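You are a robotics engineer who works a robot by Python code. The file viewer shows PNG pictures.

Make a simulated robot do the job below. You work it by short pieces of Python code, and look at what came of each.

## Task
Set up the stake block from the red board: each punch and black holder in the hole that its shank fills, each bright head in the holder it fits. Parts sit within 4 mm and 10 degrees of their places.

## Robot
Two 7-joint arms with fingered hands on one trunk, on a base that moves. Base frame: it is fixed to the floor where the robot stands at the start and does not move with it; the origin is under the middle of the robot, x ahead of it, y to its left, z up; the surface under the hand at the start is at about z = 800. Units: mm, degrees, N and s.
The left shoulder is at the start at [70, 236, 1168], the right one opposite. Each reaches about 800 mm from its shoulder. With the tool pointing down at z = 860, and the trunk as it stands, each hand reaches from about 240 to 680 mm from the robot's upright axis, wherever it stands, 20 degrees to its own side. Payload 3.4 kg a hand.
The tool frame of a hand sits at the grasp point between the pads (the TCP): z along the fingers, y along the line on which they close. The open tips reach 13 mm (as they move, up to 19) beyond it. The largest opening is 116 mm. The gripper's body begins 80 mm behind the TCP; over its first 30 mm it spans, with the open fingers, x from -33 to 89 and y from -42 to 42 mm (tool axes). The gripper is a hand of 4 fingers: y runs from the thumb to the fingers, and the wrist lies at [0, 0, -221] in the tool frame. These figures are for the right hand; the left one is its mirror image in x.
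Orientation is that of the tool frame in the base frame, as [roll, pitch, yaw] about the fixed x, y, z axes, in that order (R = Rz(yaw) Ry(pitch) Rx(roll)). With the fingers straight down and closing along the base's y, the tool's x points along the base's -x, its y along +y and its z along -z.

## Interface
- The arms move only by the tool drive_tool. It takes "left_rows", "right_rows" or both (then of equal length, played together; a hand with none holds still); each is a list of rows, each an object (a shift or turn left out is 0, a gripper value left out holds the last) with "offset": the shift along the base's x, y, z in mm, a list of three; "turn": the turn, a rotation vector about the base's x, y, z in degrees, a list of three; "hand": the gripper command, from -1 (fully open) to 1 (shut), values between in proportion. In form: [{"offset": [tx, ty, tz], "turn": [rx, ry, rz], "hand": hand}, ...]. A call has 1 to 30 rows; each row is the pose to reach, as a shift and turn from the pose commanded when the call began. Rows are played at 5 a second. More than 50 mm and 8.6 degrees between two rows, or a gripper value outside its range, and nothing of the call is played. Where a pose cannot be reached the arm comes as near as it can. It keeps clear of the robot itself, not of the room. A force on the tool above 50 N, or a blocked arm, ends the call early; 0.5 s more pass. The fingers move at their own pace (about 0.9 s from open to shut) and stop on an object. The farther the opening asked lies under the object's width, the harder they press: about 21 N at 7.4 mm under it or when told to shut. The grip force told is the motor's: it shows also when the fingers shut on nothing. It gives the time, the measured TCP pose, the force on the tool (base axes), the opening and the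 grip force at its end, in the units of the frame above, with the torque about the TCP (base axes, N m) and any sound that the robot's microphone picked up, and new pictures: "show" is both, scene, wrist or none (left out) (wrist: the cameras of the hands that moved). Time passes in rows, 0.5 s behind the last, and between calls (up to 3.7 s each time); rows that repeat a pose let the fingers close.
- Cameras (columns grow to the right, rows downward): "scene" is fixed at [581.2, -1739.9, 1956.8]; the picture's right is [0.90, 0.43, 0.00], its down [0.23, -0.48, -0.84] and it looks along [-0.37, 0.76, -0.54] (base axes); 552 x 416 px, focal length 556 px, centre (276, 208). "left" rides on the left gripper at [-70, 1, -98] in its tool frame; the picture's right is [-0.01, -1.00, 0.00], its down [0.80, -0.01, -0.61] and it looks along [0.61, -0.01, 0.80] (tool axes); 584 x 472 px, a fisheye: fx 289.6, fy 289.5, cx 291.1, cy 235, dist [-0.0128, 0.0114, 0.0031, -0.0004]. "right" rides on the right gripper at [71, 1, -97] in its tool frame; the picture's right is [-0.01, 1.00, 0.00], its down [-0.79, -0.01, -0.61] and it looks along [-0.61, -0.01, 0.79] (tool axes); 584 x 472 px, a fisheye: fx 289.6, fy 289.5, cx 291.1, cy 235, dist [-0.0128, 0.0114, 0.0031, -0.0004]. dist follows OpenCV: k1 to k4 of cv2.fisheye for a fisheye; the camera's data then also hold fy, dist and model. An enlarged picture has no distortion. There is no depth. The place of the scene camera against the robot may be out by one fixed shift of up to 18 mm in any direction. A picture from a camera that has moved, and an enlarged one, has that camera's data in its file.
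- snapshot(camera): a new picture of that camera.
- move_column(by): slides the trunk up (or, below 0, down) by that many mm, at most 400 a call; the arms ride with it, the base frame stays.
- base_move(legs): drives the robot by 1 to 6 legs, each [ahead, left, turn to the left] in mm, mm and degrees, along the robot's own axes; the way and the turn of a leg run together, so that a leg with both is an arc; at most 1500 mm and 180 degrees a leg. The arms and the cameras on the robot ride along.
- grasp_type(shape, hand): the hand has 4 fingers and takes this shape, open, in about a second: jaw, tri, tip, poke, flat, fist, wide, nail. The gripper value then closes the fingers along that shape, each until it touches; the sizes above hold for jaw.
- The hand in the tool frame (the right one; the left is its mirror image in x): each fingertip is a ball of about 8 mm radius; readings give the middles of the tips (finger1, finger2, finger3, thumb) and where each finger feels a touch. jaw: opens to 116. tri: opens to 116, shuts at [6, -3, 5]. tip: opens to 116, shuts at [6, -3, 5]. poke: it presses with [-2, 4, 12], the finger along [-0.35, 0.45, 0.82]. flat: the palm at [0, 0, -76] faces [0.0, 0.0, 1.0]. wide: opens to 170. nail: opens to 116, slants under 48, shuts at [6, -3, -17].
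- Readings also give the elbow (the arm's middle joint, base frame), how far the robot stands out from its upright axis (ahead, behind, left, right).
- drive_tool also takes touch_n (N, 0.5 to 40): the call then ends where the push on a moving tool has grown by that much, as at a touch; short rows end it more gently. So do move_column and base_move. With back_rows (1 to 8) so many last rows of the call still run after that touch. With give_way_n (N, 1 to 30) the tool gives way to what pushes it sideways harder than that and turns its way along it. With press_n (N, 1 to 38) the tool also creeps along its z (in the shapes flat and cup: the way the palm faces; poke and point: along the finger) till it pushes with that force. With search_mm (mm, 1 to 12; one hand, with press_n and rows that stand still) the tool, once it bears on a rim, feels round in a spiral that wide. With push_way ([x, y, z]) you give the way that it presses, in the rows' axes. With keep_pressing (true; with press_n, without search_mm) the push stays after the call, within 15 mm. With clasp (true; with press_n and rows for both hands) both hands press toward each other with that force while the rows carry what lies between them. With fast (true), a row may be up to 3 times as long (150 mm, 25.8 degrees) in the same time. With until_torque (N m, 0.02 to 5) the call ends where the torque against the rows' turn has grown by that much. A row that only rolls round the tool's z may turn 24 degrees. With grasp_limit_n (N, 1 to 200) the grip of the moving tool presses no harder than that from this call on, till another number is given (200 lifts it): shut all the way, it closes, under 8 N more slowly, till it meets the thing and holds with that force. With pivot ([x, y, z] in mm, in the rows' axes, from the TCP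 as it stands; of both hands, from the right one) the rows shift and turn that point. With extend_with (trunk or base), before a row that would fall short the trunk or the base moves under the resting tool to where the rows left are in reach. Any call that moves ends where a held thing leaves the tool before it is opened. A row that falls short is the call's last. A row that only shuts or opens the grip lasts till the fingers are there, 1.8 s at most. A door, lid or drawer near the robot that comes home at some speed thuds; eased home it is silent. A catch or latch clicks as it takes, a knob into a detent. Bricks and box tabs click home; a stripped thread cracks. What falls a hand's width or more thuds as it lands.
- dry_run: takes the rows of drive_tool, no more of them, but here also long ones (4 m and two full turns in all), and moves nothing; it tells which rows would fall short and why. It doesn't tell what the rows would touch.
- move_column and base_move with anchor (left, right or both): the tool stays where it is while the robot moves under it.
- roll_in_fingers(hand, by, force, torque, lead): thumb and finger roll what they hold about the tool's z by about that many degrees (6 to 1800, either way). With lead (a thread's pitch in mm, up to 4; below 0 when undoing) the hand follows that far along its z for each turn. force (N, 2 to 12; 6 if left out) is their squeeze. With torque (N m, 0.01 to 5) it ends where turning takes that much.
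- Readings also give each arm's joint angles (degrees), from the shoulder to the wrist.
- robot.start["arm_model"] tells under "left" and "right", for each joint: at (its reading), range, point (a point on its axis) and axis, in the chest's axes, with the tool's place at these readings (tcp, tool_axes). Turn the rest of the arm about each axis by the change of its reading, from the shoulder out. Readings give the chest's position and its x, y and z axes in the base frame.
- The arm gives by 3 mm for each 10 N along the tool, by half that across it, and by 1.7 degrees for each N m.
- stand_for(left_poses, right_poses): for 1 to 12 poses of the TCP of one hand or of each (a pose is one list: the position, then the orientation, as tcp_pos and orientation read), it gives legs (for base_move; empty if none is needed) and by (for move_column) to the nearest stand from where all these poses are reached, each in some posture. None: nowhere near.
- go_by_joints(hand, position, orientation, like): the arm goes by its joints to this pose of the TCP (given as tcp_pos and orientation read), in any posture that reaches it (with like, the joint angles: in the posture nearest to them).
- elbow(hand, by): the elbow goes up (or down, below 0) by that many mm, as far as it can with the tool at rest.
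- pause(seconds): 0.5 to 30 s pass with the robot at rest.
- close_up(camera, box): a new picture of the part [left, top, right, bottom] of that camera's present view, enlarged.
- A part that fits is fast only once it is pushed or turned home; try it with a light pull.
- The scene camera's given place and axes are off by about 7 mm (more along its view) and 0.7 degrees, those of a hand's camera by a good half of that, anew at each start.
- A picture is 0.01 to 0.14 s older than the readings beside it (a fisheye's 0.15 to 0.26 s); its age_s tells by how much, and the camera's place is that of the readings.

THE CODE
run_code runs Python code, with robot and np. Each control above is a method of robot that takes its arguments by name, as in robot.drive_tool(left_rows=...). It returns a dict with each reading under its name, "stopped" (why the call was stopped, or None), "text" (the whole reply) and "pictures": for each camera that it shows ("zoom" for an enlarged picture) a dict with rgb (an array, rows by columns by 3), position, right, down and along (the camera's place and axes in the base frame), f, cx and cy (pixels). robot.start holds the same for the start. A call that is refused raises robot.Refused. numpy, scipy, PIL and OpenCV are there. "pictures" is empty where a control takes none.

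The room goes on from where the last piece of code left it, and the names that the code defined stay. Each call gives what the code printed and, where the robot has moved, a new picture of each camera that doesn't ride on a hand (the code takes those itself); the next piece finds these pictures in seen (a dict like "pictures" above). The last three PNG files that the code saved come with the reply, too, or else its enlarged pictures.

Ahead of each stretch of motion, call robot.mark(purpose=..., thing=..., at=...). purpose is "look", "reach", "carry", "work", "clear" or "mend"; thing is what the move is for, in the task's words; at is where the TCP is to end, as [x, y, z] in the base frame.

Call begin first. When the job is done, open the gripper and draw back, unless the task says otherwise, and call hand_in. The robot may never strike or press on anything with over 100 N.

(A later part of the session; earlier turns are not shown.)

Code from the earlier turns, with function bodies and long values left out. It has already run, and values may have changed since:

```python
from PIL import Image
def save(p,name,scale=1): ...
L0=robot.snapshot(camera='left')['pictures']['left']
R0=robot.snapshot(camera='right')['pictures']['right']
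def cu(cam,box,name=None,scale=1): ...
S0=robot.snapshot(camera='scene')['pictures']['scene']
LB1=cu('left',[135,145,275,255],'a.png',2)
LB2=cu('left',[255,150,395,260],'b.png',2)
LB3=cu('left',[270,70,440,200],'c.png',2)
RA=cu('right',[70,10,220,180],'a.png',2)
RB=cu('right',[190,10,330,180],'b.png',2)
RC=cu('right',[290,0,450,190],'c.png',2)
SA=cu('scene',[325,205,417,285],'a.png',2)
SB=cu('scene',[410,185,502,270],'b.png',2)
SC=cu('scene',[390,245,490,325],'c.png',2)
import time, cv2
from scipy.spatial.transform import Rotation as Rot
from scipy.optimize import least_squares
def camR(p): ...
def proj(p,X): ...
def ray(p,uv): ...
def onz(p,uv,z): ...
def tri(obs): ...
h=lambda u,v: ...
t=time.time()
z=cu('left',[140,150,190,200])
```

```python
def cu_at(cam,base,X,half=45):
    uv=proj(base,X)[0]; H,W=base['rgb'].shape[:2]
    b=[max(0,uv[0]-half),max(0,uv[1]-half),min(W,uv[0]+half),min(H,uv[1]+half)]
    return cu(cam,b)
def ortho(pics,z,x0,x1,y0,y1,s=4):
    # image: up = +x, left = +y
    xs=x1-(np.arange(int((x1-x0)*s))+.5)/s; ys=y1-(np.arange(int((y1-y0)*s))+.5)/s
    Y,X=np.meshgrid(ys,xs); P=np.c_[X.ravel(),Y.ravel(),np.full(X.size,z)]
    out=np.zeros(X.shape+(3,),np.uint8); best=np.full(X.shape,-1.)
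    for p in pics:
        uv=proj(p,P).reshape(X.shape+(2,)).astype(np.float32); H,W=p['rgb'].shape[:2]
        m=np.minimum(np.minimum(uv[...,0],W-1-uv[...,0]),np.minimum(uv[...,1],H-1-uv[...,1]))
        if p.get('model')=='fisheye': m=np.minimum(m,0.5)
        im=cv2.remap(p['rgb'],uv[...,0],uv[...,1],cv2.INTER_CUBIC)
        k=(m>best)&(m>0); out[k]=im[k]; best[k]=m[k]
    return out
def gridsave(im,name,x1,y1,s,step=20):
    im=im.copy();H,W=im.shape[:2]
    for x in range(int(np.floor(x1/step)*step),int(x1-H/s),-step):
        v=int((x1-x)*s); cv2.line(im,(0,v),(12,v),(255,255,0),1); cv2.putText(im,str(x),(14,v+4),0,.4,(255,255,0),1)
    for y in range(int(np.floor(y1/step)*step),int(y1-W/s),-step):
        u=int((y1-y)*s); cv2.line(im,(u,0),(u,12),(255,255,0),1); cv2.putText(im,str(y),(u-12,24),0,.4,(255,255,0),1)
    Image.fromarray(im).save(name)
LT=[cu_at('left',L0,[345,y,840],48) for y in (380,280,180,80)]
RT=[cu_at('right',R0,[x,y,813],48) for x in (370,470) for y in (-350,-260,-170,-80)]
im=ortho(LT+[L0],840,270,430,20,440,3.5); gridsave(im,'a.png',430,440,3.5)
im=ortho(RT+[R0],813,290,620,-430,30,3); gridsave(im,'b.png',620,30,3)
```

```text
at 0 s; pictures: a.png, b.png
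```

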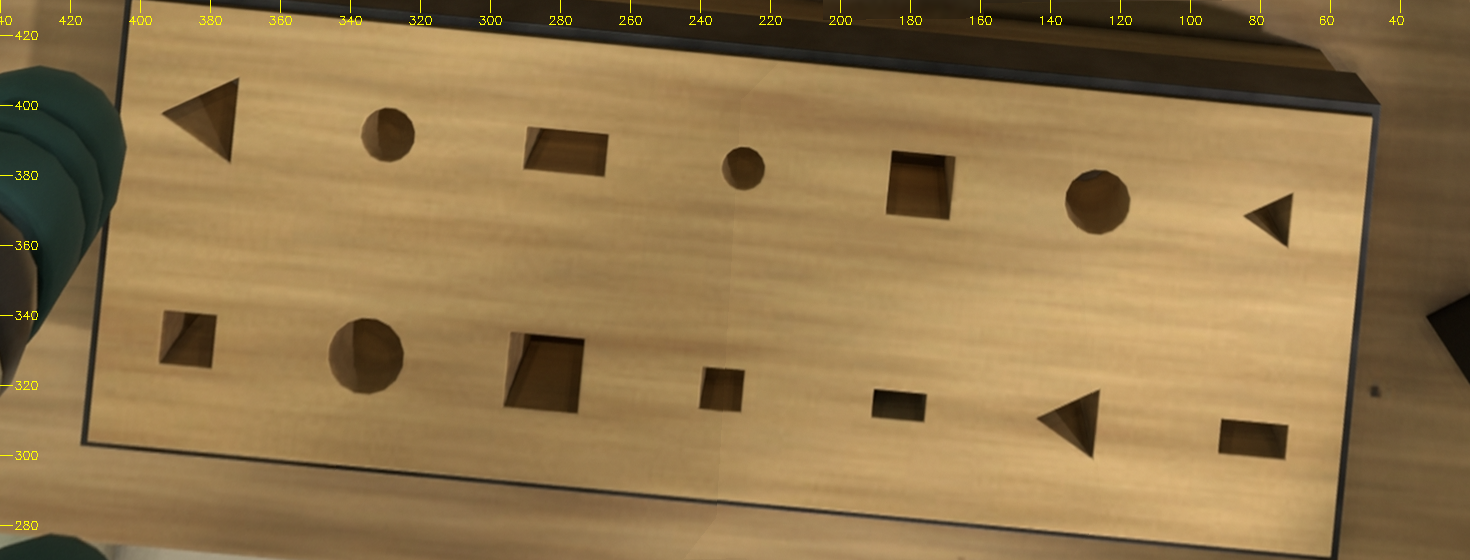

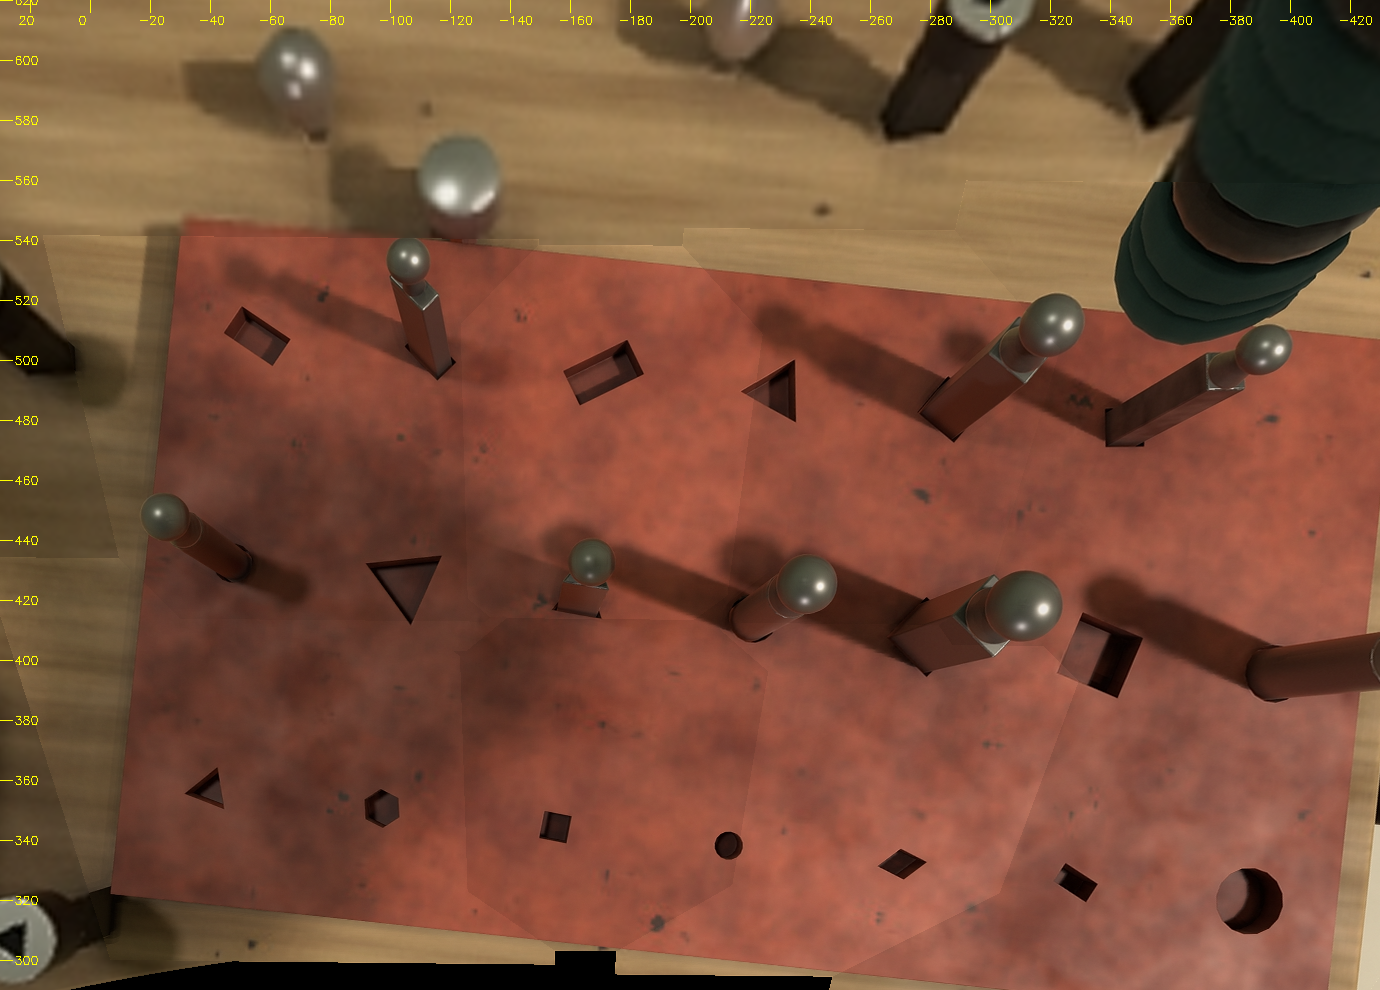

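```python
def virt(p,X,size=60,n=380,up=(0,0,1)):
    # virtual camera looking at X from p's place, upright
    X=np.array(X,float); a=X-p['position']; D=np.linalg.norm(a); a/=D
    r=np.cross(a,up); r/=np.linalg.norm(r); d=np.cross(a,r)
    v=dict(position=p['position'].copy(),right=r,down=d,along=a,f=n*D/size,cx=(n-1)/2,cy=(n-1)/2)
    U,V=np.meshgrid(np.arange(n),np.arange(n)); P=v['position']+ray(v,np.c_[U.ravel(),V.ravel()])*D
    uv=proj(p,P).reshape(n,n,2).astype(np.float32)
    v['rgb']=cv2.remap(p['rgb'],uv[...,0],uv[...,1],cv2.INTER_CUBIC); return v
def sheet(ims,name,cols=3,labels=None,gamma=1):
    n=ims[0].shape[0]; m=ims[0].shape[1]; rows=-(-len(ims)//cols); S=np.zeros((rows*n,cols*m,3),np.uint8)
    for i,im in enumerate(ims):
        im=(255*(im/255.)**gamma).astype(np.uint8).copy()
        if labels: cv2.putText(im,str(labels[i]),(5,16),0,.55,(255,255,0),1)
        S[i//cols*n:(i//cols+1)*n,i%cols*m:(i%cols+1)*m]=im
    Image.fromarray(S).save(name)
guess=dict(dome=(520,70),ball=(587,-72),cyl=(555,-123),cone=(605,-216),Hdia=(592,-280),Hsq=(600,-370),Hrect=(505,15),Hhex=(464,173),Htri=(313,6),Hround=(235,-390),egg=(235,-220),flat=(255,-80))
ZL={};ZR={}
for k,g in guess.items():
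    X=[g[0],g[1],815]
    for cam,base,Z in(('left',L0,ZL),('right',R0,ZR)):
        uv=proj(base,X)[0]
        if 5<uv[0]<579 and 5<uv[1]<467:
            try: Z[k]=cu_at(cam,base,X,40)
            except Exception as e: print(k,cam,e)
for Z,nm in((ZL,'a.png'),(ZR,'b.png')):
    ks=list(Z); sheet([virt(Z[k],[*guess[k],815],110)['rgb'] for k in ks],nm,4,ks,0.8)
```

```text
at 0 s; pictures: a.png, b.png
```

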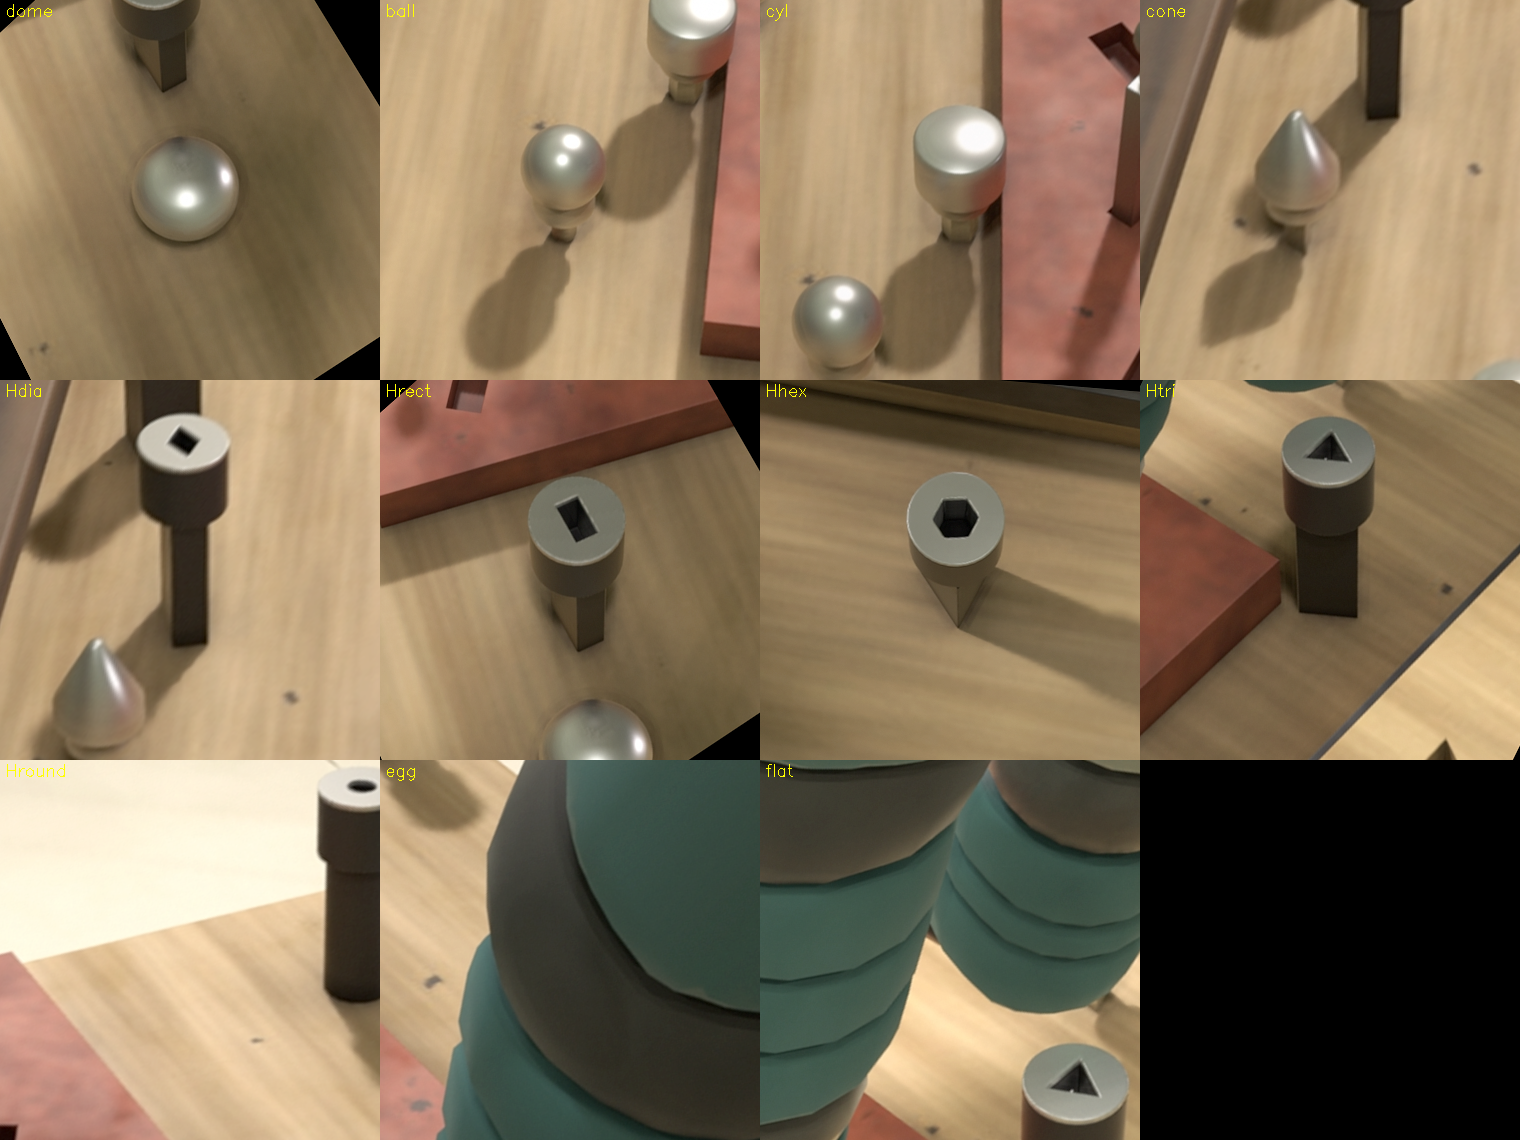

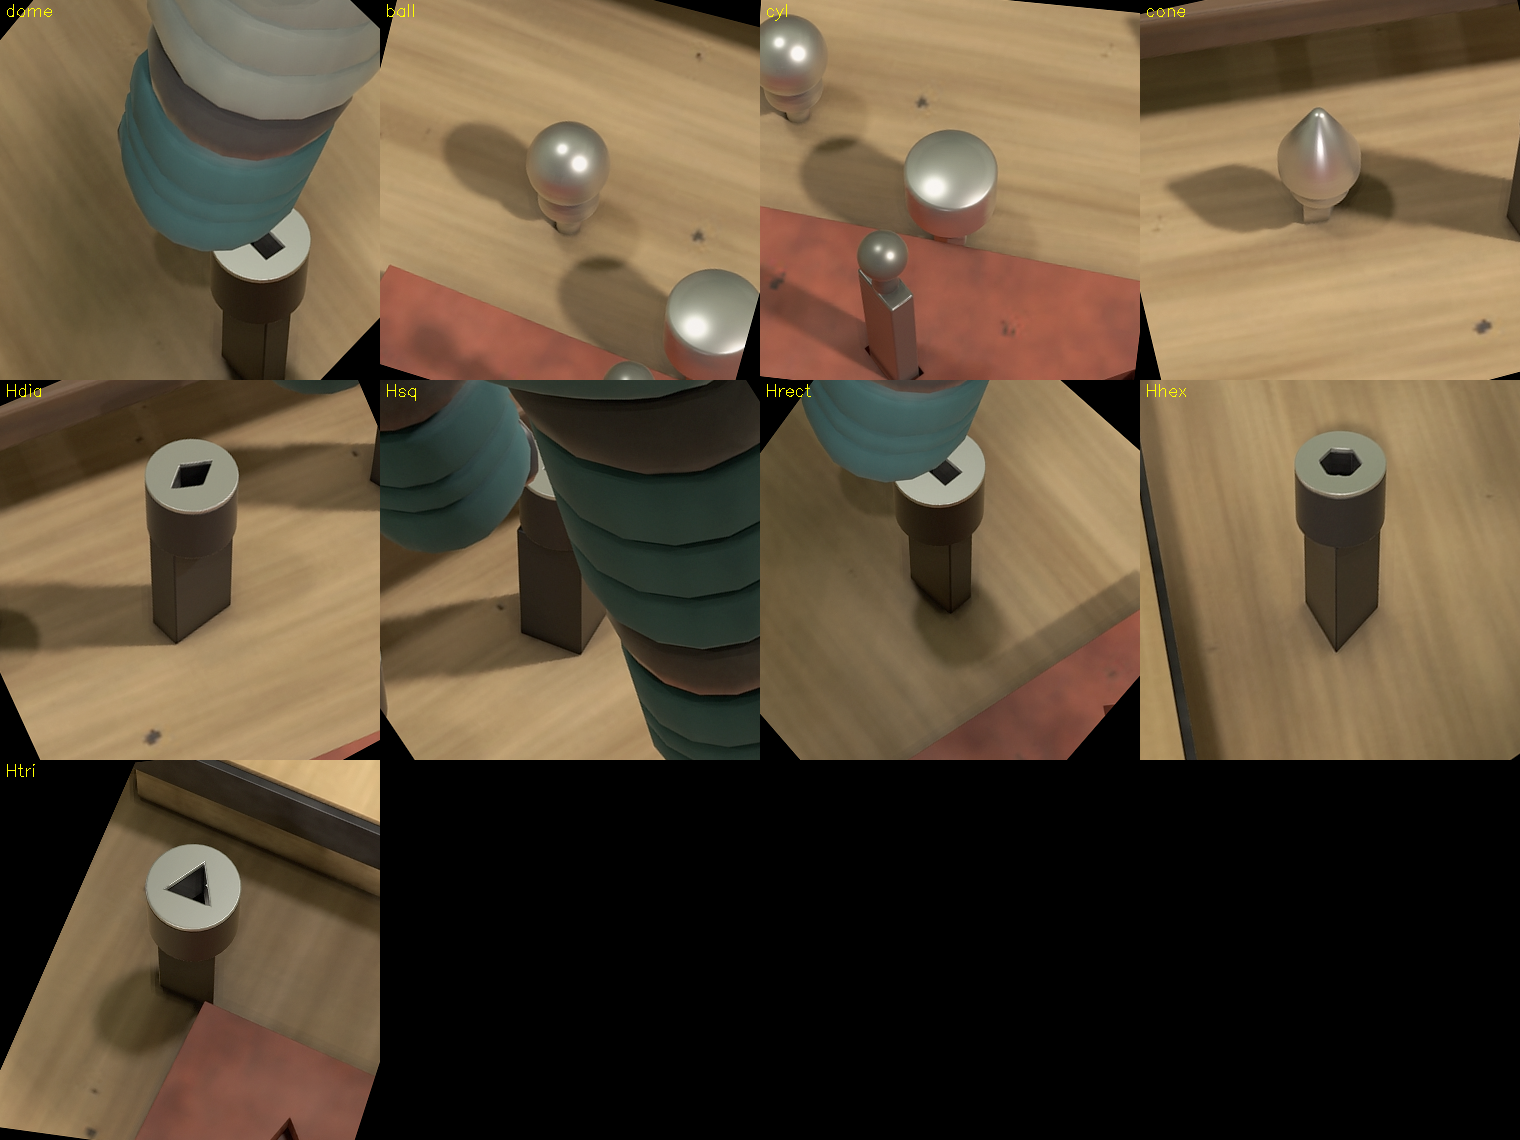

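```python
from scipy.ndimage import map_coordinates, gaussian_filter1d, gaussian_filter
def shape_pts(kind,a,b=None):
    if kind=='round': t=np.arange(24)*2*np.pi/24; return np.c_[np.cos(t),np.sin(t)]*a/2
    if kind=='rect': b=b or a; return np.array([[a,b],[-a,b],[-a,-b],[a,-b]])/2
    if kind=='tri': t=np.arange(3)*2*np.pi/3; return np.c_[np.cos(t),np.sin(t)]*a/np.sqrt(3)   # side a, vertex at yaw
    if kind=='hex': t=np.arange(6)*np.pi/3; return np.c_[np.cos(t),np.sin(t)]*a/2   # across corners a
    if kind=='dia': return np.array([[a,0],[0,b],[-a,0],[0,-b]])/2
def rot2(d): c,s=np.cos(np.radians(d)),np.sin(np.radians(d)); return np.array([[c,-s],[s,c]])
def edge_samples(kind,a,b,n=12):
    P=shape_pts(kind,a,b); Q=np.roll(P,-1,0)
    if kind=='round':
        t=np.arange(48)*2*np.pi/48; N=np.c_[np.cos(t),np.sin(t)]; return N*a/2,N
    S=[];N=[]
    for p,q in zip(P,Q):
        d=(q-p)/np.linalg.norm(q-p)
        for t in np.linspace(.15,.85,n): S.append(p+t*(q-p)); N.append([d[1],-d[0]])
    return np.array(S),np.array(N)
def gray(p):
    if '_g' not in p: p['_g']=np.sqrt(p['rgb'].astype(float)@np.array([.5,.35,.15])+4)
    return p['_g']
def sample(p,P):
    uv=proj(p,P.reshape(-1,3)); H,W=p['rgb'].shape[:2]
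    v=map_coordinates(gray(p),[uv[:,1],uv[:,0]],order=1,mode='constant',cval=np.nan); return v.reshape(P.shape[:-1])
def fit_hole(p,kind,x,y,z,yaw,a,b=None,rng=(3,1.5,.8),sign=1,free_size=True,coarse=0):
    two=kind in('rect','dia') and b is not None
    if coarse:
        S,N=edge_samples(kind,a,b); Rm=rot2(yaw); S=S@Rm.T;N=N@Rm.T
        g=np.arange(-coarse,coarse+.01,.4); G=np.array(np.meshgrid(g,g)).reshape(2,-1).T
        def at(o):
            P=np.array([x,y])+G[:,None,:]+S[None]+o*N[None]; return sample(p,np.concatenate([P,np.full(P.shape[:2]+(1,),z)],2))
        sc=np.nan_to_num(np.clip(sign*(at(.8)-at(-.8)),-2,2.5)).mean(1); x,y=np.array([x,y])+G[sc.argmax()]
    v=np.array([x,y,yaw,a,b or a],float)
    def model(v):
        S,N=edge_samples(kind,v[3],v[4] if two else None); Rm=rot2(v[2]); return S@Rm.T+v[:2],N@Rm.T
    for r in rng:
        S,N=model(v); ts=np.arange(-r-.5,r+.51,.05)
        P=S[:,None,:]+ts[None,:,None]*N[:,None,:]; I=sample(p,np.concatenate([P,np.full(P.shape[:2]+(1,),z)],2))
        ok=~np.isnan(I).any(1); I=np.nan_to_num(I)
        D=sign*gaussian_filter1d(I,5,axis=1,order=1,mode='nearest')*20; D[:,:10]=0;D[:,-10:]=0
        k=D.argmax(1); w=D.max(1)*ok
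        if ok.sum()<8: return None
        w=np.clip(w/max(np.percentile(w,60),1e-6),0,1); E=S+ts[k][:,None]*N
        v0=v.copy()
        def res(u):
            S2,N2=model(u); return np.r_[w*((E-S2)*N2).sum(1),(u[2]-v0[2])*(1 if kind=='round' else 1e-3),(u[3:]-[a,b or a])*(1e-2 if free_size else 30)]
        s=least_squares(res,v,loss='cauchy',f_scale=.15); v=s.x
    e=np.abs(s.fun[:-3]); return dict(x=v[0],y=v[1],z=z,yaw=v[2],a=v[3],b=v[4] if two else None,kind=kind,q=float(((e<.2)&(w>.4)).mean()))
def best_pic(pics,X):
    def m(p):
        uv=proj(p,X)[0];H,W=p['rgb'].shape[:2]; return min(uv[0],W-uv[0],uv[1],H-uv[1])
    return max(pics,key=m)
px=lambda u,v:(430-v/3.5,440-u/3.5)
HB={'T3':('tri',*px(211,118),85,24,None),'O2':('round',*px(388,134),0,15,None),'R3':('rect',*px(566,151),85,23,12),'O1':('round',*px(743,168),0,12,None),
'S3':('rect',*px(921,185),85,18,None),'O3':('round',*px(1098,202),0,18,None),'T1':('tri',*px(1275,219),85,15,None),
'S2':('rect',*px(188,339),85,15,None),'O4':('round',*px(366,356),0,21,None),'S4':('rect',*px(544,372),85,21,None),'S1':('rect',*px(722,389),85,12,None),
'R1':('rect',*px(899,405),85,15,8.5),'T2':('tri',*px(1076,422),85,19.5,None),'R2':('rect',*px(1253,439),85,19,10)}
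HOLE={}
for k,(kind,x,y,yaw,a,b) in HB.items():
    f=fit_hole(best_pic(LT,[x,y,840]),kind,x,y,840,yaw,a,b); HOLE[k]=f; print(k,{q:(round(v,2) if isinstance(v,float) else v) for q,v in f.items()})
px=lambda u,v:(620-v/3,30-u/3)
RBH={'hT':('tri',*px(209,790),85,14,None),'hX':('hex',*px(382,808),0,12.5,None),'hS':('rect',*px(555,827),80,9.5,None),'hO':('round',*px(729,845),0,9,None),'hD':('dia',*px(902,864),92,16,10),'hR':('rect',*px(1077,882),58,12.5,7),
'O4':('round',*px(1249,900),0,22,None),'S4':('rect',*px(1100,655),65,21.7,None),'T3':('tri',*px(406,581),66,25,None),'T2':('tri',*px(777,391),90,20,None),'R3':('rect',*px(603,372),117,23.5,12),'R2':('rect',*px(257,336),57,19.5,10.5)}
RED={}
for k,(kind,x,y,yaw,a,b) in RBH.items():
    f=fit_hole(best_pic(RT,[x,y,813]),kind,x,y,813,yaw,a,b,rng=(1.5,1,.6)); RED[k]=f; print(k,{q:(round(v,2) if isinstance(v,float) else v) for q,v in f.items()})
```

```text
T3 {'x': np.float64(396.32), 'y': np.float64(379.98), 'z': 840, 'yaw': np.float64(84.36), 'a': np.float64(24.4), 'b': None, 'kind': 'tri', 'q': 1.0}
O2 {'x': np.float64(391.45), 'y': np.float64(329.07), 'z': 840, 'yaw': np.float64(-0.0), 'a': np.float64(15.24), 'b': None, 'kind': 'round', 'q': 1.0}
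R3 {'x': np.float64(386.67), 'y': np.float64(278.31), 'z': 840, 'yaw': np.float64(84.61), 'a': np.float64(23.28), 'b': np.float64(12.09), 'kind': 'rect', 'q': 1.0}
O1 {'x': np.float64(381.83), 'y': np.float64(227.61), 'z': 840, 'yaw': np.float64(-0.0), 'a': np.float64(12.2), 'b': None, 'kind': 'round', 'q': 1.0}
S3 {'x': np.float64(377.04), 'y': np.float64(176.94), 'z': 840, 'yaw': np.float64(84.27), 'a': np.float64(18.2), 'b': None, 'kind': 'rect', 'q': 1.0}
O3 {'x': np.float64(372.28), 'y': np.float64(126.35), 'z': 840, 'yaw': np.float64(0.0), 'a': np.float64(18.27), 'b': None, 'kind': 'round', 'q': 1.0}
T1 {'x': np.float64(367.49), 'y': np.float64(75.85), 'z': 840, 'yaw': np.float64(84.55), 'a': np.float64(15.5), 'b': None, 'kind': 'tri', 'q': 1.0}
S2 {'x': np.float64(333.06), 'y': np.float64(386.36), 'z': 840, 'yaw': np.float64(84.27), 'a': np.float64(15.13), 'b': None, 'kind': 'rect', 'q': 1.0}
O4 {'x': np.float64(328.23), 'y': np.float64(335.44), 'z': 840, 'yaw': np.float64(0.0), 'a': np.float64(21.5), 'b': None, 'kind': 'round', 'q': 1.0}
S4 {'x': np.float64(323.45), 'y': np.float64(284.56), 'z': 840, 'yaw': np.float64(84.61), 'a': np.float64(21.24), 'b': None, 'kind': 'rect', 'q': 0.94}
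S1 {'x': np.float64(318.61), 'y': np.float64(233.64), 'z': 840, 'yaw': np.float64(84.55), 'a': np.float64(11.88), 'b': None, 'kind': 'rect', 'q': 0.88}
R1 {'x': np.float64(314.09), 'y': np.float64(183.13), 'z': 840, 'yaw': np.float64(84.66), 'a': np.float64(15.03), 'b': np.float64(7.83), 'kind': 'rect', 'q': 1.0}
T2 {'x': np.float64(309.35), 'y': np.float64(132.55), 'z': 840, 'yaw': np.float64(84.54), 'a': np.float64(19.79), 'b': None, 'kind': 'tri', 'q': 1.0}
R2 {'x': np.float64(304.49), 'y': np.float64(81.94), 'z': 840, 'yaw': np.float64(84.74), 'a': np.float64(19.14), 'b': np.float64(9.7), 'kind': 'rect', 'q': 1.0}
hT {'x': np.float64(356.69), 'y': np.float64(-39.58), 'z': 813, 'yaw': np.float64(98.89), 'a': np.float64(14.14), 'b': None, 'kind': 'tri', 'q': 0.97}
hX {'x': np.float64(350.48), 'y': np.float64(-97.33), 'z': 813, 'yaw': np.float64(3.08), 'a': np.float64(12.95), 'b': None, 'kind': 'hex', 'q': 1.0}
hS {'x': np.float64(344.32), 'y': np.float64(-155.13), 'z': 813, 'yaw': np.float64(78.97), 'a': np.float64(9.17), 'b': None, 'kind': 'rect', 'q': 1.0}
hO {'x': np.float64(338.12), 'y': np.float64(-212.92), 'z': 813, 'yaw': np.float64(-0.0), 'a': np.float64(9.24), 'b': None, 'kind': 'round', 'q': 1.0}
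hD {'x': np.float64(331.93), 'y': np.float64(-270.75), 'z': 813, 'yaw': np.float64(94.69), 'a': np.float64(16.38), 'b': np.float64(10.24), 'kind': 'dia', 'q': 1.0}
hR {'x': np.float64(325.8), 'y': np.float64(-328.57), 'z': 813, 'yaw': np.float64(56.88), 'a': np.float64(12.8), 'b': np.float64(7.18), 'kind': 'rect', 'q': 0.85}
O4 {'x': np.float64(319.58), 'y': np.float64(-386.55), 'z': 813, 'yaw': np.float64(0.0), 'a': np.float64(21.97), 'b': None, 'kind': 'round', 'q': 0.69}
S4 {'x': np.float64(401.53), 'y': np.float64(-336.71), 'z': 813, 'yaw': np.float64(67.14), 'a': np.float64(21.79), 'b': None, 'kind': 'rect', 'q': 0.85}
T3 {'x': np.float64(426.21), 'y': np.float64(-105.44), 'z': 813, 'yaw': np.float64(66.0), 'a': np.float64(25.39), 'b': None, 'kind': 'tri', 'q': 1.0}
T2 {'x': np.float64(489.57), 'y': np.float64(-229.09), 'z': 813, 'yaw': np.float64(90.92), 'a': np.float64(20.94), 'b': None, 'kind': 'tri', 'q': 1.0}
R3 {'x': np.float64(495.79), 'y': np.float64(-171.18), 'z': 813, 'yaw': np.float64(115.98), 'a': np.float64(23.79), 'b': np.float64(12.7), 'kind': 'rect', 'q': 1.0}
R2 {'x': np.float64(507.94), 'y': np.float64(-55.72), 'z': 813, 'yaw': np.float64(55.87), 'a': np.float64(19.59), 'b': np.float64(10.77), 'kind': 'rect', 'q': 1.0}
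at 0 s; pictures: none, as the robot has not moved
```

```python
CAL={c:np.zeros(6) for c in('left','right','scene')}
VADJ={}
def tag(p,cam):
    p['cam']=cam; p['pos0']=np.array(p['position'],float); p['R0']=camR(p)
    p['vid']=(cam,)+tuple(np.round(p['pos0'],1))+tuple(np.round(p['R0'][:,2],3)); return fix(p)
def fix(p):
    c=CAL[p['cam']]+VADJ.get(p['vid'],0); R=p['R0']@Rot.from_rotvec(np.radians(c[3:])).as_matrix()
    p['position']=p['pos0']+p['R0']@c[:3]; p['right'],p['down'],p['along']=R.T; return p
ALLP=[]
def reg(p,cam): tag(p,cam); ALLP.append(p); return p
for p in [L0,LB1,LB2,LB3]+LT+list(ZL.values()): reg(p,'left')
for p in [R0,RA,RB,RC]+RT+list(ZR.values()): reg(p,'right')
for p in [S0,SA,SB,SC]: reg(p,'scene')
def cu(cam,box,name=None,scale=1):
    z=reg(robot.close_up(camera=cam,box=[int(b) for b in box])['pictures']['zoom'],cam)
    if name: save(z,name,scale)
    return z
def snap(cam): return reg(robot.snapshot(camera=cam)['pictures'][cam],cam)
OBS={}  # (vid,name)->(dir in camera frame, sigma rad)
VIEW={}
def addobs(p,name,X=None,uv=None,sig=None):
    if uv is None: uv=proj(p,X)[0]
    d=ray(p,uv)[0]@camR(p); VIEW[p['vid']]=(p['cam'],p['pos0'],p['R0'])
    OBS[(p['vid'],name)]=(d,sig or max(.4/p['f'],2e-4))
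LM={}   # name->[x,y,zkey]
ZP={'block':840.,'red':813.,'htop':857.,'table':787.}
def fmt(f): return None if f is None else ' '.join(f'{k}={v:.2f}' for k,v in f.items() if isinstance(v,(float,np.floating)))
for k,f in HOLE.items():
    LM['b'+k]=[f['x'],f['y'],'block']; addobs(best_pic(LT,[f['x'],f['y'],840]),'b'+k,[f['x'],f['y'],840])
for k,f in RED.items():
    LM['r'+k]=[f['x'],f['y'],'red']; addobs(best_pic(RT,[f['x'],f['y'],813]),'r'+k,[f['x'],f['y'],813])
RT2=[cu_at('right',R0,[345,y,840],40) for y in (110,230)]
LT2=[cu_at('left',L0,X,42) for X in ([470,-110,813],[340,-240,813],[470,-230,813])]
ST=[cu('scene',b) for b in ([385,165,477,234],[395,195,487,264],[360,240,452,309])]+[SA,SB,SC]
for k,f in HOLE.items():
    p=best_pic(RT2,[f['x'],f['y'],840]); g=fit_hole(p,f['kind'],f['x'],f['y'],840,f['yaw'],f['a'],f['b'],coarse=6,free_size=False)
    print('R',k,fmt(g))
    if g and g['q']>.6: addobs(p,'b'+k,[g['x'],g['y'],840],sig=5e-4)
for k,f in RED.items():
    p=best_pic(LT2,[f['x'],f['y'],813]); g=fit_hole(p,f['kind'],f['x'],f['y'],813,f['yaw'],f['a'],f['b'],coarse=6,free_size=False)
    print('L',k,fmt(g))
    if g and g['q']>.6: addobs(p,'r'+k,[g['x'],g['y'],813],sig=5e-4)
im=ortho(LT2+[L0],813,290,620,-430,30,2); gridsave(im,'a.png',620,30,2)
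im=ortho(ST,813,200,700,-480,250,1.6); gridsave(im,'b.png',700,250,1.6,50)
```

```text
R T3 x=398.25 y=374.90 yaw=84.81 a=24.40 q=0.42
R O2 x=394.23 y=323.06 yaw=-0.00 a=15.24 q=0.25
R R3 x=391.65 y=269.00 yaw=83.61 a=23.28 b=12.09 q=0.56
R O1 x=386.56 y=220.80 yaw=-0.00 a=12.20 q=0.79
R S3 x=381.50 y=171.82 yaw=83.72 a=18.20 q=0.54
R O3 x=376.15 y=122.75 yaw=0.00 a=18.27 q=0.71
R T1 x=370.86 y=73.39 yaw=83.89 a=15.50 q=1.00
R S2 x=327.57 y=380.04 yaw=95.50 a=15.13 q=0.23
R O4 x=336.06 y=325.24 yaw=0.00 a=21.50 q=0.44
R S4 x=319.24 y=277.46 yaw=77.71 a=21.24 q=0.19
R S1 x=325.47 y=226.92 yaw=83.58 a=11.88 q=0.90
R R1 x=320.25 y=178.08 yaw=83.83 a=15.03 b=7.83 q=0.83
R T2 x=315.02 y=129.03 yaw=84.12 a=19.79 q=0.94
R R2 x=309.78 y=80.07 yaw=83.88 a=19.14 b=9.70 q=0.75
L hT None
L hX None
L hS x=341.45 y=-159.78 yaw=79.38 a=9.17 q=0.71
L hO x=335.76 y=-218.40 yaw=-0.00 a=9.24 q=0.62
L hD x=330.21 y=-277.03 yaw=93.92 a=16.38 b=10.24 q=0.75
L hR x=325.01 y=-334.78 yaw=57.66 a=12.80 b=7.18 q=0.60
L O4 x=319.25 y=-393.31 yaw=0.00 a=21.97 q=0.62
L S4 x=401.30 y=-341.58 yaw=71.80 a=21.79 q=0.27
L T3 x=424.50 y=-108.04 yaw=66.57 a=25.39 q=0.97
L T2 x=490.32 y=-232.20 yaw=91.76 a=20.94 q=0.81
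L R3 x=495.97 y=-173.81 yaw=116.12 a=23.79 b=12.70 q=0.46
L R2 x=507.32 y=-56.79 yaw=56.66 a=19.59 b=10.77 q=0.75
at 0 s; pictures: a.png, b.png
```

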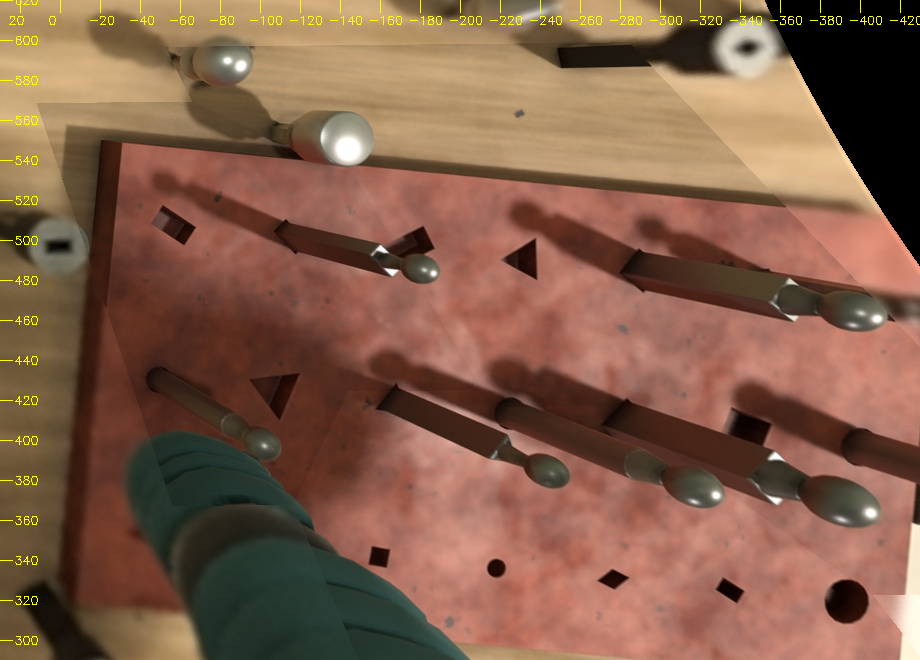

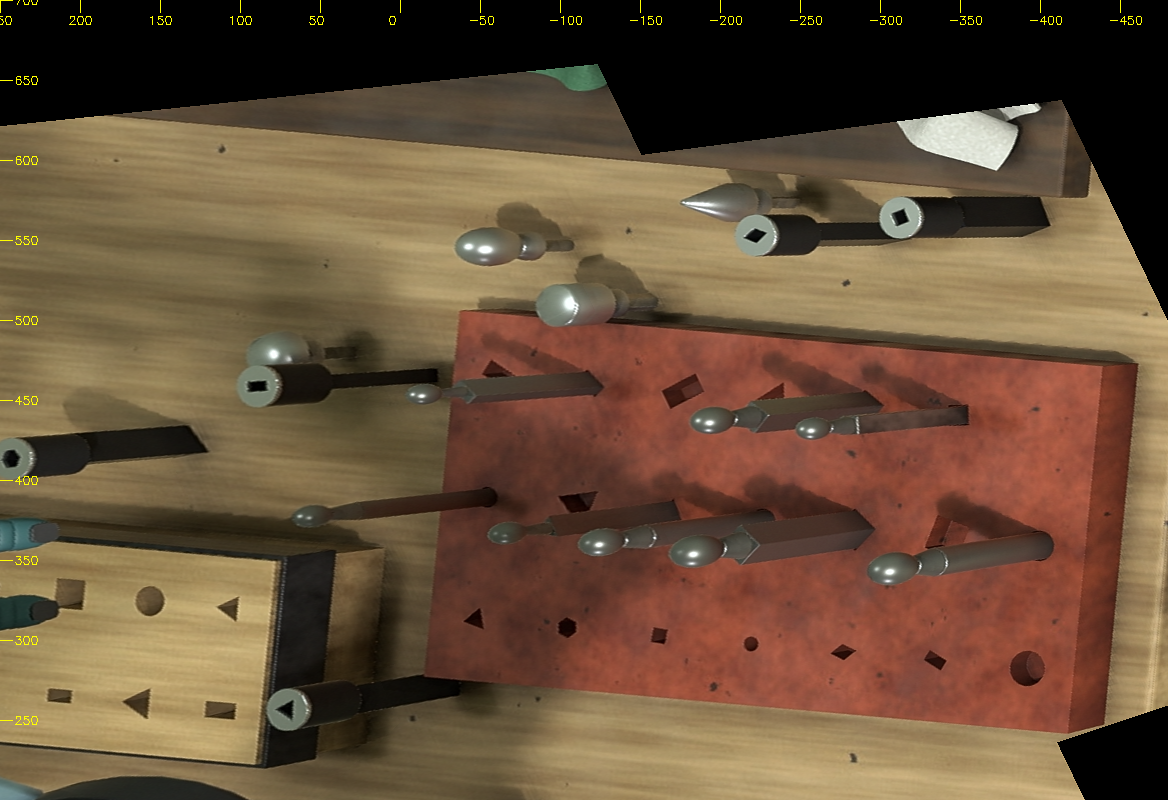

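```python
def BA(verbose=True,extra=None):
    names=sorted({n for _,n in OBS}); vids=sorted({v for v,_ in OBS},key=str); zk=list(ZP); cams=list(CAL)
    ni={n:i for i,n in enumerate(names)}; vi={v:i for i,v in enumerate(vids)}
    O=list(OBS.items()); on=np.array([ni[k[1]] for k,_ in O]); ov=np.array([vi[k[0]] for k,_ in O])
    D=np.array([v[0] for _,v in O]); SG=np.array([v[1] for _,v in O]); lz=np.array([zk.index(LM[n][2]) for n in names])
    vc=np.array([cams.index(VIEW[v][0]) for v in vids]); P0=np.array([VIEW[v][1] for v in vids]); R0_=np.array([VIEW[v][2] for v in vids])
    e1=np.cross(D,[0,1,0.01]); e1/=np.linalg.norm(e1,axis=1)[:,None]; e2=np.cross(D,e1)
    pri=np.array([[2.5]*3+[.25]*3,[2.5]*3+[.25]*3,[12]*3+[.5]*3]); vp=np.array([VSIG.get(v,[.2]*3+[.06]*3) for v in vids])
    x0=np.r_[np.concatenate([CAL[c] for c in cams]),[ZP[k] for k in zk],np.array([LM[n][:2] for n in names]).ravel(),np.array([VADJ.get(v,np.zeros(6)) for v in vids]).ravel()]
    def un(x): a=18+len(zk); b=a+2*len(names); return x[:18].reshape(3,6),x[18:a],x[a:b].reshape(-1,2),x[b:].reshape(-1,6)
    def res(x):
        C,Z,L,V=un(x); c=C[vc]+V; R=R0_@Rot.from_rotvec(np.radians(c[:,3:])).as_matrix(); P=P0+np.einsum('nij,nj->ni',R0_,c[:,:3])
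        X=np.c_[L,Z[lz]]; d=np.einsum('nji,nj->ni',R[ov],X[on]-P[ov]); d/=np.linalg.norm(d,axis=1)[:,None]
        r=np.r_[(d*e1).sum(1)/SG,(d*e2).sum(1)/SG]; r=np.sign(r)*np.sqrt(4*np.log1p(r*r/4))
        ex=[(Z[zk.index(k)]-z)/s for k,(z,s) in ZFIX.items()]
        return np.r_[r,(C/pri).ravel(),(V/vp).ravel(),(Z-x0[18:18+len(zk)])*.01,(L.ravel()-un(x0)[2].ravel())*.002,ex]
    s=least_squares(res,x0,max_nfev=60); C,Z,L,V=un(s.x)
    for c,v in zip(cams,C): CAL[c]=v.copy()
    for k,v in zip(zk,Z): ZP[k]=float(v)
    for n,v in zip(names,L): LM[n][:2]=[float(v[0]),float(v[1])]
    for v,a in zip(vids,V): VADJ[v]=a.copy()
    for p in ALLP: fix(p)
    n=len(O); r=np.hypot(s.fun[:n],s.fun[n:2*n]); sd=np.sqrt(np.diag(np.linalg.pinv(s.jac.T@s.jac)))
    if verbose:
        with np.printoptions(precision=2):
            for i,c in enumerate(cams): print(c,CAL[c],'sd',sd[6*i:6*i+6])
            print({k:round(v,1) for k,v in ZP.items()},'rms',r.mean().round(2),'view rms',np.sqrt((V**2).mean(0)),'bad',[(O[i][0][0][0],O[i][0][1],round(float(r[i]),1)) for i in np.where(r>3)[0]][:12])
VSIG={};ZFIX={}
def X_of(n): return np.array([LM[n][0],LM[n][1],ZP[LM[n][2]]])
SHP={'b'+k:f for k,f in HOLE.items()}; SHP.update({'r'+k:f for k,f in RED.items()})
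def observe(pics,names,coarse=2,qmin=.6,sig=None,show=False,rng=(1.5,1,.7)):
    out={}
    for n in names:
        X=X_of(n); f=SHP[n]; p=best_pic(pics,X); uv=proj(p,X)[0]; H,W=p['rgb'].shape[:2]
        if not(8<uv[0]<W-8 and 8<uv[1]<H-8) or (X-p['position'])@p['along']<20: continue
        g=fit_hole(p,f['kind'],*X,f['yaw'],f['a'],f['b'],coarse=coarse,free_size=False,rng=rng)
        if show: print(n,fmt(g))
        if g and g['q']>qmin and abs(g['yaw']-f['yaw'])<5: addobs(p,n,[g['x'],g['y'],X[2]],sig=sig); out[n]=np.array([g['x']-X[0],g['y']-X[1]])
    return out
# rough scene obs from the plan view
pS=lambda u,v:[700-v/1.6,250-u/1.6,813]
for n,(u,v) in dict(rhX=(567,627),rhS=(659,635),rhO=(751,644),rhD=(843,652),rhR=(935,660),rO4=(1027,668),rR3=(683,391),bO3=(150,601),bR2=(220,710),bR1=(59,695)).items():
    addobs(ST[1],n,pS(u,v),sig=4e-4)
BA()
o=observe(ST,list(SHP),coarse=3,qmin=.4,rng=(2,1.5,1.2)); print(o.keys())
observe(RT2,[n for n in SHP if n[0]=='b'],sig=5e-4); BA()
# holder tops
HT={'Hhex':(464,173),'Htri':(313,6),'Hrect':(507,17),'Hdia':(592,-280)}
def top(p,x,y,z,c=8): return fit_hole(p,'round',x,y,z,0,24,sign=-1,coarse=c,rng=(2,1,.7))
for k,(x,y) in HT.items():
    for nm,Z in(('L',ZL),('R',ZR)):
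        print(k,nm,fmt(top(Z[k],x,y,857,12)))
```

```text
left [-0.59 -1.41  3.31  0.25  0.05  0.33] sd [2.1  1.91 1.89 0.12 0.13 0.14]
right [-0.48  2.66 -2.64  0.02  0.33 -0.09] sd [1.95 1.93 1.84 0.15 0.13 0.14]
scene [ 7.06  7.79 -2.16  0.13  1.01 -0.01] sd [ 7.65  6.86 10.06  0.19  0.2   0.24]
{'block': 840.3, 'red': 816.1, 'htop': 857.0, 'table': 787.0} rms 0.23 view rms [0.   0.01 0.02 0.01 0.01 0.01] bad []
dict_keys(['bR3', 'bO1', 'bS3', 'bO3', 'bT1', 'bO4', 'bS4', 'bS1', 'bR1', 'bT2', 'bR2', 'rhT', 'rhX', 'rhS', 'rhO', 'rhD', 'rhR', 'rO4', 'rS4', 'rT3', 'rR3', 'rR2'])
left [-0.9  -1.37  3.29  0.26  0.07  0.33] sd [2.07 1.9  1.85 0.11 0.12 0.13]
right [-0.74  2.86 -2.75  0.04  0.33 -0.09] sd [1.91 1.89 1.82 0.13 0.11 0.13]
scene [ 5.2  12.72  0.29  0.25  1.08 -0.06] sd [6.19 3.84 9.5  0.11 0.15 0.14]
{'block': 840.1, 'red': 815.9, 'htop': 857.0, 'table': 787.0} rms 0.27 view rms [0.   0.01 0.02 0.01 0.01 0.01] bad []
Hhex L x=464.25 y=174.11 yaw=-0.00 a=25.49 q=0.67
Hhex R x=467.31 y=179.11 yaw=-0.00 a=26.07 q=0.38
Htri L x=310.89 y=4.36 yaw=-0.00 a=24.57 q=0.46
Htri R x=312.74 y=8.37 yaw=0.00 a=25.52 q=0.81
Hrect L x=506.23 y=21.61 yaw=-0.00 a=25.91 q=0.69
Hrect R x=509.37 y=26.55 yaw=-0.00 a=25.37 q=0.58
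Hdia L x=592.78 y=-284.89 yaw=-0.00 a=26.00 q=0.42
Hdia R x=595.74 y=-280.35 yaw=0.00 a=25.96 q=0.60
at 0 s; pictures: none, as the robot has not moved
```

```python
def patch(p,x,y,z,half=20,s=8): return ortho([p],z,x-half,x+half,y-half,y+half,s)
ims=[];lab=[]
HT={'Hhex':(465,176),'Htri':(312,7),'Hrect':(507,24),'Hdia':(593,-282)}
for k,(x,y) in HT.items():
    for nm,Z in(('L',ZL),('R',ZR)):
        ims.append(patch(Z[k],x,y,860,20,8)); lab.append(k+nm)
sheet(ims,'a.png',4,lab,.8)
ims=[];lab=[]
for k,(x,y) in HT.items():
    for nm,Z in(('L',ZL),('R',ZR)):
        ims.append(patch(Z[k],x,y,790,20,8)); lab.append(k+nm)
sheet(ims,'b.png',4,lab,.6)
```

```text
at 0 s; pictures: a.png, b.png
```

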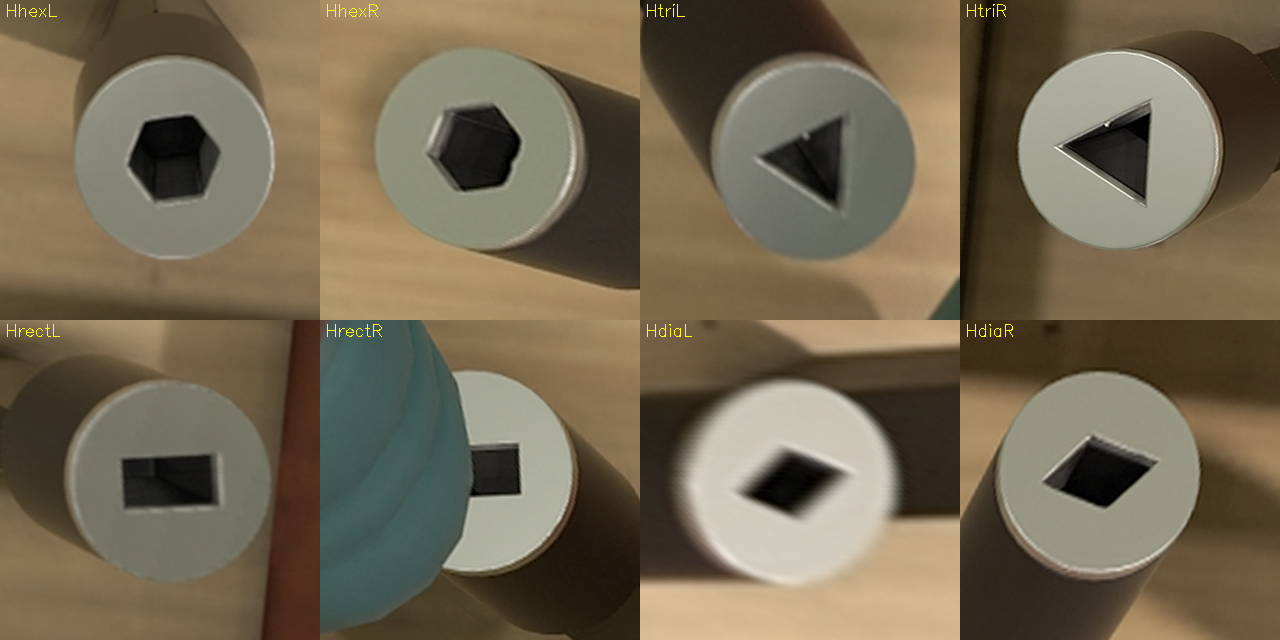

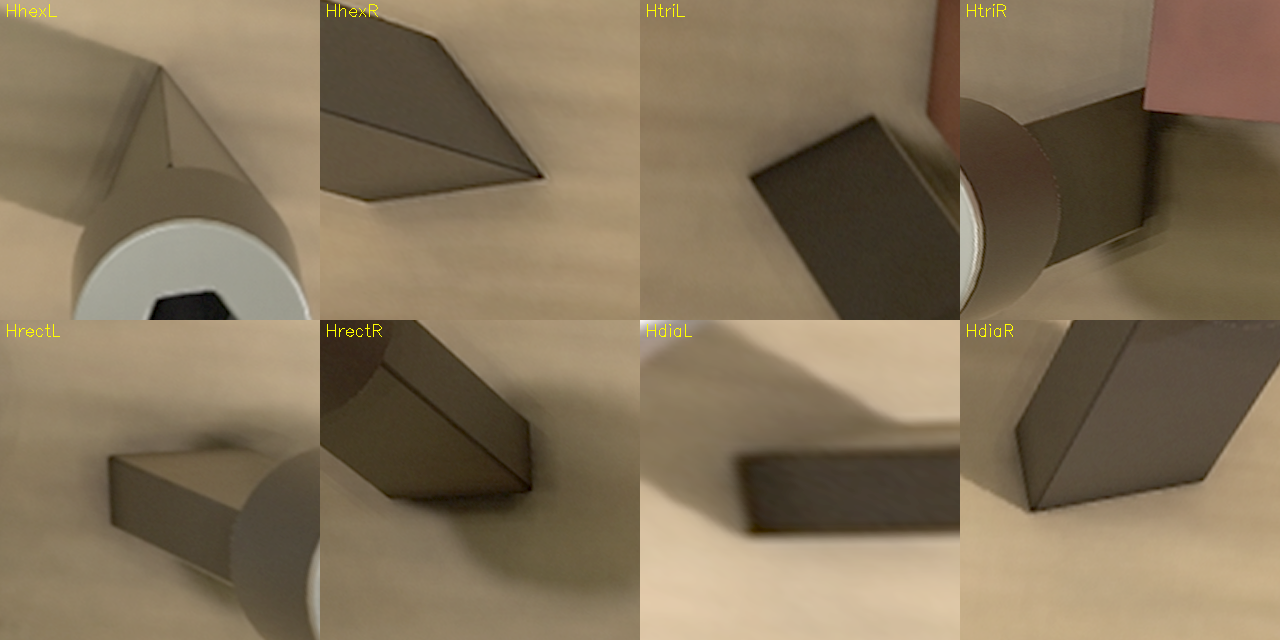

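```python
def pp(x,y,z,u,v,half=20,s=8): return np.array([x+half-(u%320+.5)/s,y+half-(v%320+.5)/s,z])
def tri3(obs): return tri([(p,proj(p,X)[0]) for p,X in obs])
print(tri3([(ZL['Hhex'],pp(465,176,860,174,158)),(ZR['Hhex'],pp(465,176,860,474,148))]))
print(tri3([(ZL['Htri'],pp(312,7,860,815,161)),(ZR['Htri'],pp(312,7,860,1117,150))]))
print(tri3([(ZL['Hdia'],pp(593,-282,860,796,482)),(ZR['Hdia'],pp(593,-282,860,1100,472))]))
print('foot',tri3([(ZL['Hdia'],pp(593,-282,790,750,534)),(ZR['Hdia'],pp(593,-282,790,1032,511))]))
print('foot',tri3([(ZL['Hhex'],pp(465,176,790,161,66)),(ZR['Hhex'],pp(465,176,790,436,38))]))
SOCK={'Hhex':('hex',12,None,98),'Htri':('tri',13,None,87),'Hrect':('rect',12,6.5,92),'Hdia':('dia',15,9.3,101)}
for k,(x,y) in HT.items():
    kind,a,b,yaw=SOCK[k]
    for nm,Z in(('L',ZL),('R',ZR)):
        print(k,nm,fmt(fit_hole(Z[k],kind,x,y,863,yaw,a,b,coarse=4,rng=(1,.7,.5))))
# arm model
AM=robot.start['arm_model']
def fk(side,q):
    m=AM[side]; R=np.eye(3); t=np.zeros(3); pts=[];axs=[]
    for i in range(7):
        a=np.array(m['axis'][i]);a/=np.linalg.norm(a); p=np.array(m['point'][i]); pts.append(R@p+t); axs.append(R@a)
        Ri=Rot.from_rotvec(a*np.radians(q[i]-m['at'][i])).as_matrix(); t=R@(p-Ri@p)+t; R=R@Ri
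    return R@np.array(m['tcp'])+t,R@np.array(m['tool_axes']).T,np.array(pts),np.array(axs)
def Rdown(yaw): return Rot.from_euler('xyz',[180,0,yaw],degrees=True).as_matrix()
def ik(side,P,R,q0=None,chest=(3.5,.6,1167.8),head=0):
    m=AM[side]; lo,hi=np.array(m['range']).T; q0=np.array(q0 if q0 is not None else m['at'],float)
    Rc=Rot.from_euler('z',head,degrees=True).as_matrix(); Pc=Rc.T@(np.array(P)-chest); Rr=Rc.T@R
    def res(q):
        p,r,_,_=fk(side,q); return np.r_[p-Pc,Rot.from_matrix(r@Rr.T).as_rotvec()*200,(q-q0)*.002]
    s=least_squares(res,np.clip(q0,lo+2.01,hi-2.01),bounds=(lo+2,hi-2),max_nfev=60); return s.x,np.linalg.norm(s.fun[:6])
for side in('left','right'):
    p,r,pts,_=fk(side,AM[side]['at']); print(side,np.linalg.norm(pts[3]-pts[1]),np.linalg.norm(pts[5]-pts[3]))
def reach_map(side,yaw,z,chestz=1167.8):
    print(side,'z',z)
    for x in (620,560,500,440,380,320,260,220):
        print(x,' '.join('%4d'%ik(side,[x,y,z],Rdown(yaw),q0=[70,35,-60,80,-85,90,-20],chest=(3.5,.6,chestz))[1] for y in range(400,-401,-100)))
reach_map('right',0,850)
```

```text
(array([464.5, 175.9, 862.1]), array([0.7, 0.7]))
(array([312.2,   7.6, 861.9]), array([0.6, 0.6]))
(array([ 593.6, -279.9,  862.1]), array([0.4, 0.4]))
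foot (array([ 599.5, -283.3,  795.8]), array([0.9, 0.9]))
foot (array([467.7, 186.9, 796.2]), array([1.4, 1.4]))
Hhex L x=466.22 y=174.32 yaw=97.68 a=11.68 q=1.00
Hhex R x=465.58 y=173.50 yaw=97.70 a=11.68 q=0.79
Htri L x=314.28 y=6.88 yaw=86.77 a=11.48 q=0.97
Htri R x=313.82 y=5.64 yaw=87.40 a=12.39 q=0.89
Hrect L x=507.43 y=24.20 yaw=92.99 a=11.56 b=6.09 q=0.92
Hrect R x=506.54 y=23.34 yaw=92.52 a=11.67 b=5.79 q=0.48
Hdia L x=592.49 y=-276.97 yaw=106.11 a=12.01 b=9.06 q=0.77
Hdia R x=591.78 y=-278.19 yaw=100.25 a=14.66 b=9.00 q=0.98
left 275.0498318487034 304.8841419293565
right 275.0456325775779 304.8868806623204
right z 850
620  211  148   94   49   17    0    0    0    1
560  188  123   66   17    0    0    0    0    0
500  170  103   42    0    0    0    0    0    0
440  156   87   23    0    0    0    0    0    0
380  146   77   10    0    0    0    0    0    0
320  142   71    4    0    0    0    0    0    0
260  141   72    5    0    0    0   19   14    0
220  143   74    8    0    0   13   43   37    0
at 0 s; pictures: none, as the robot has not moved
```

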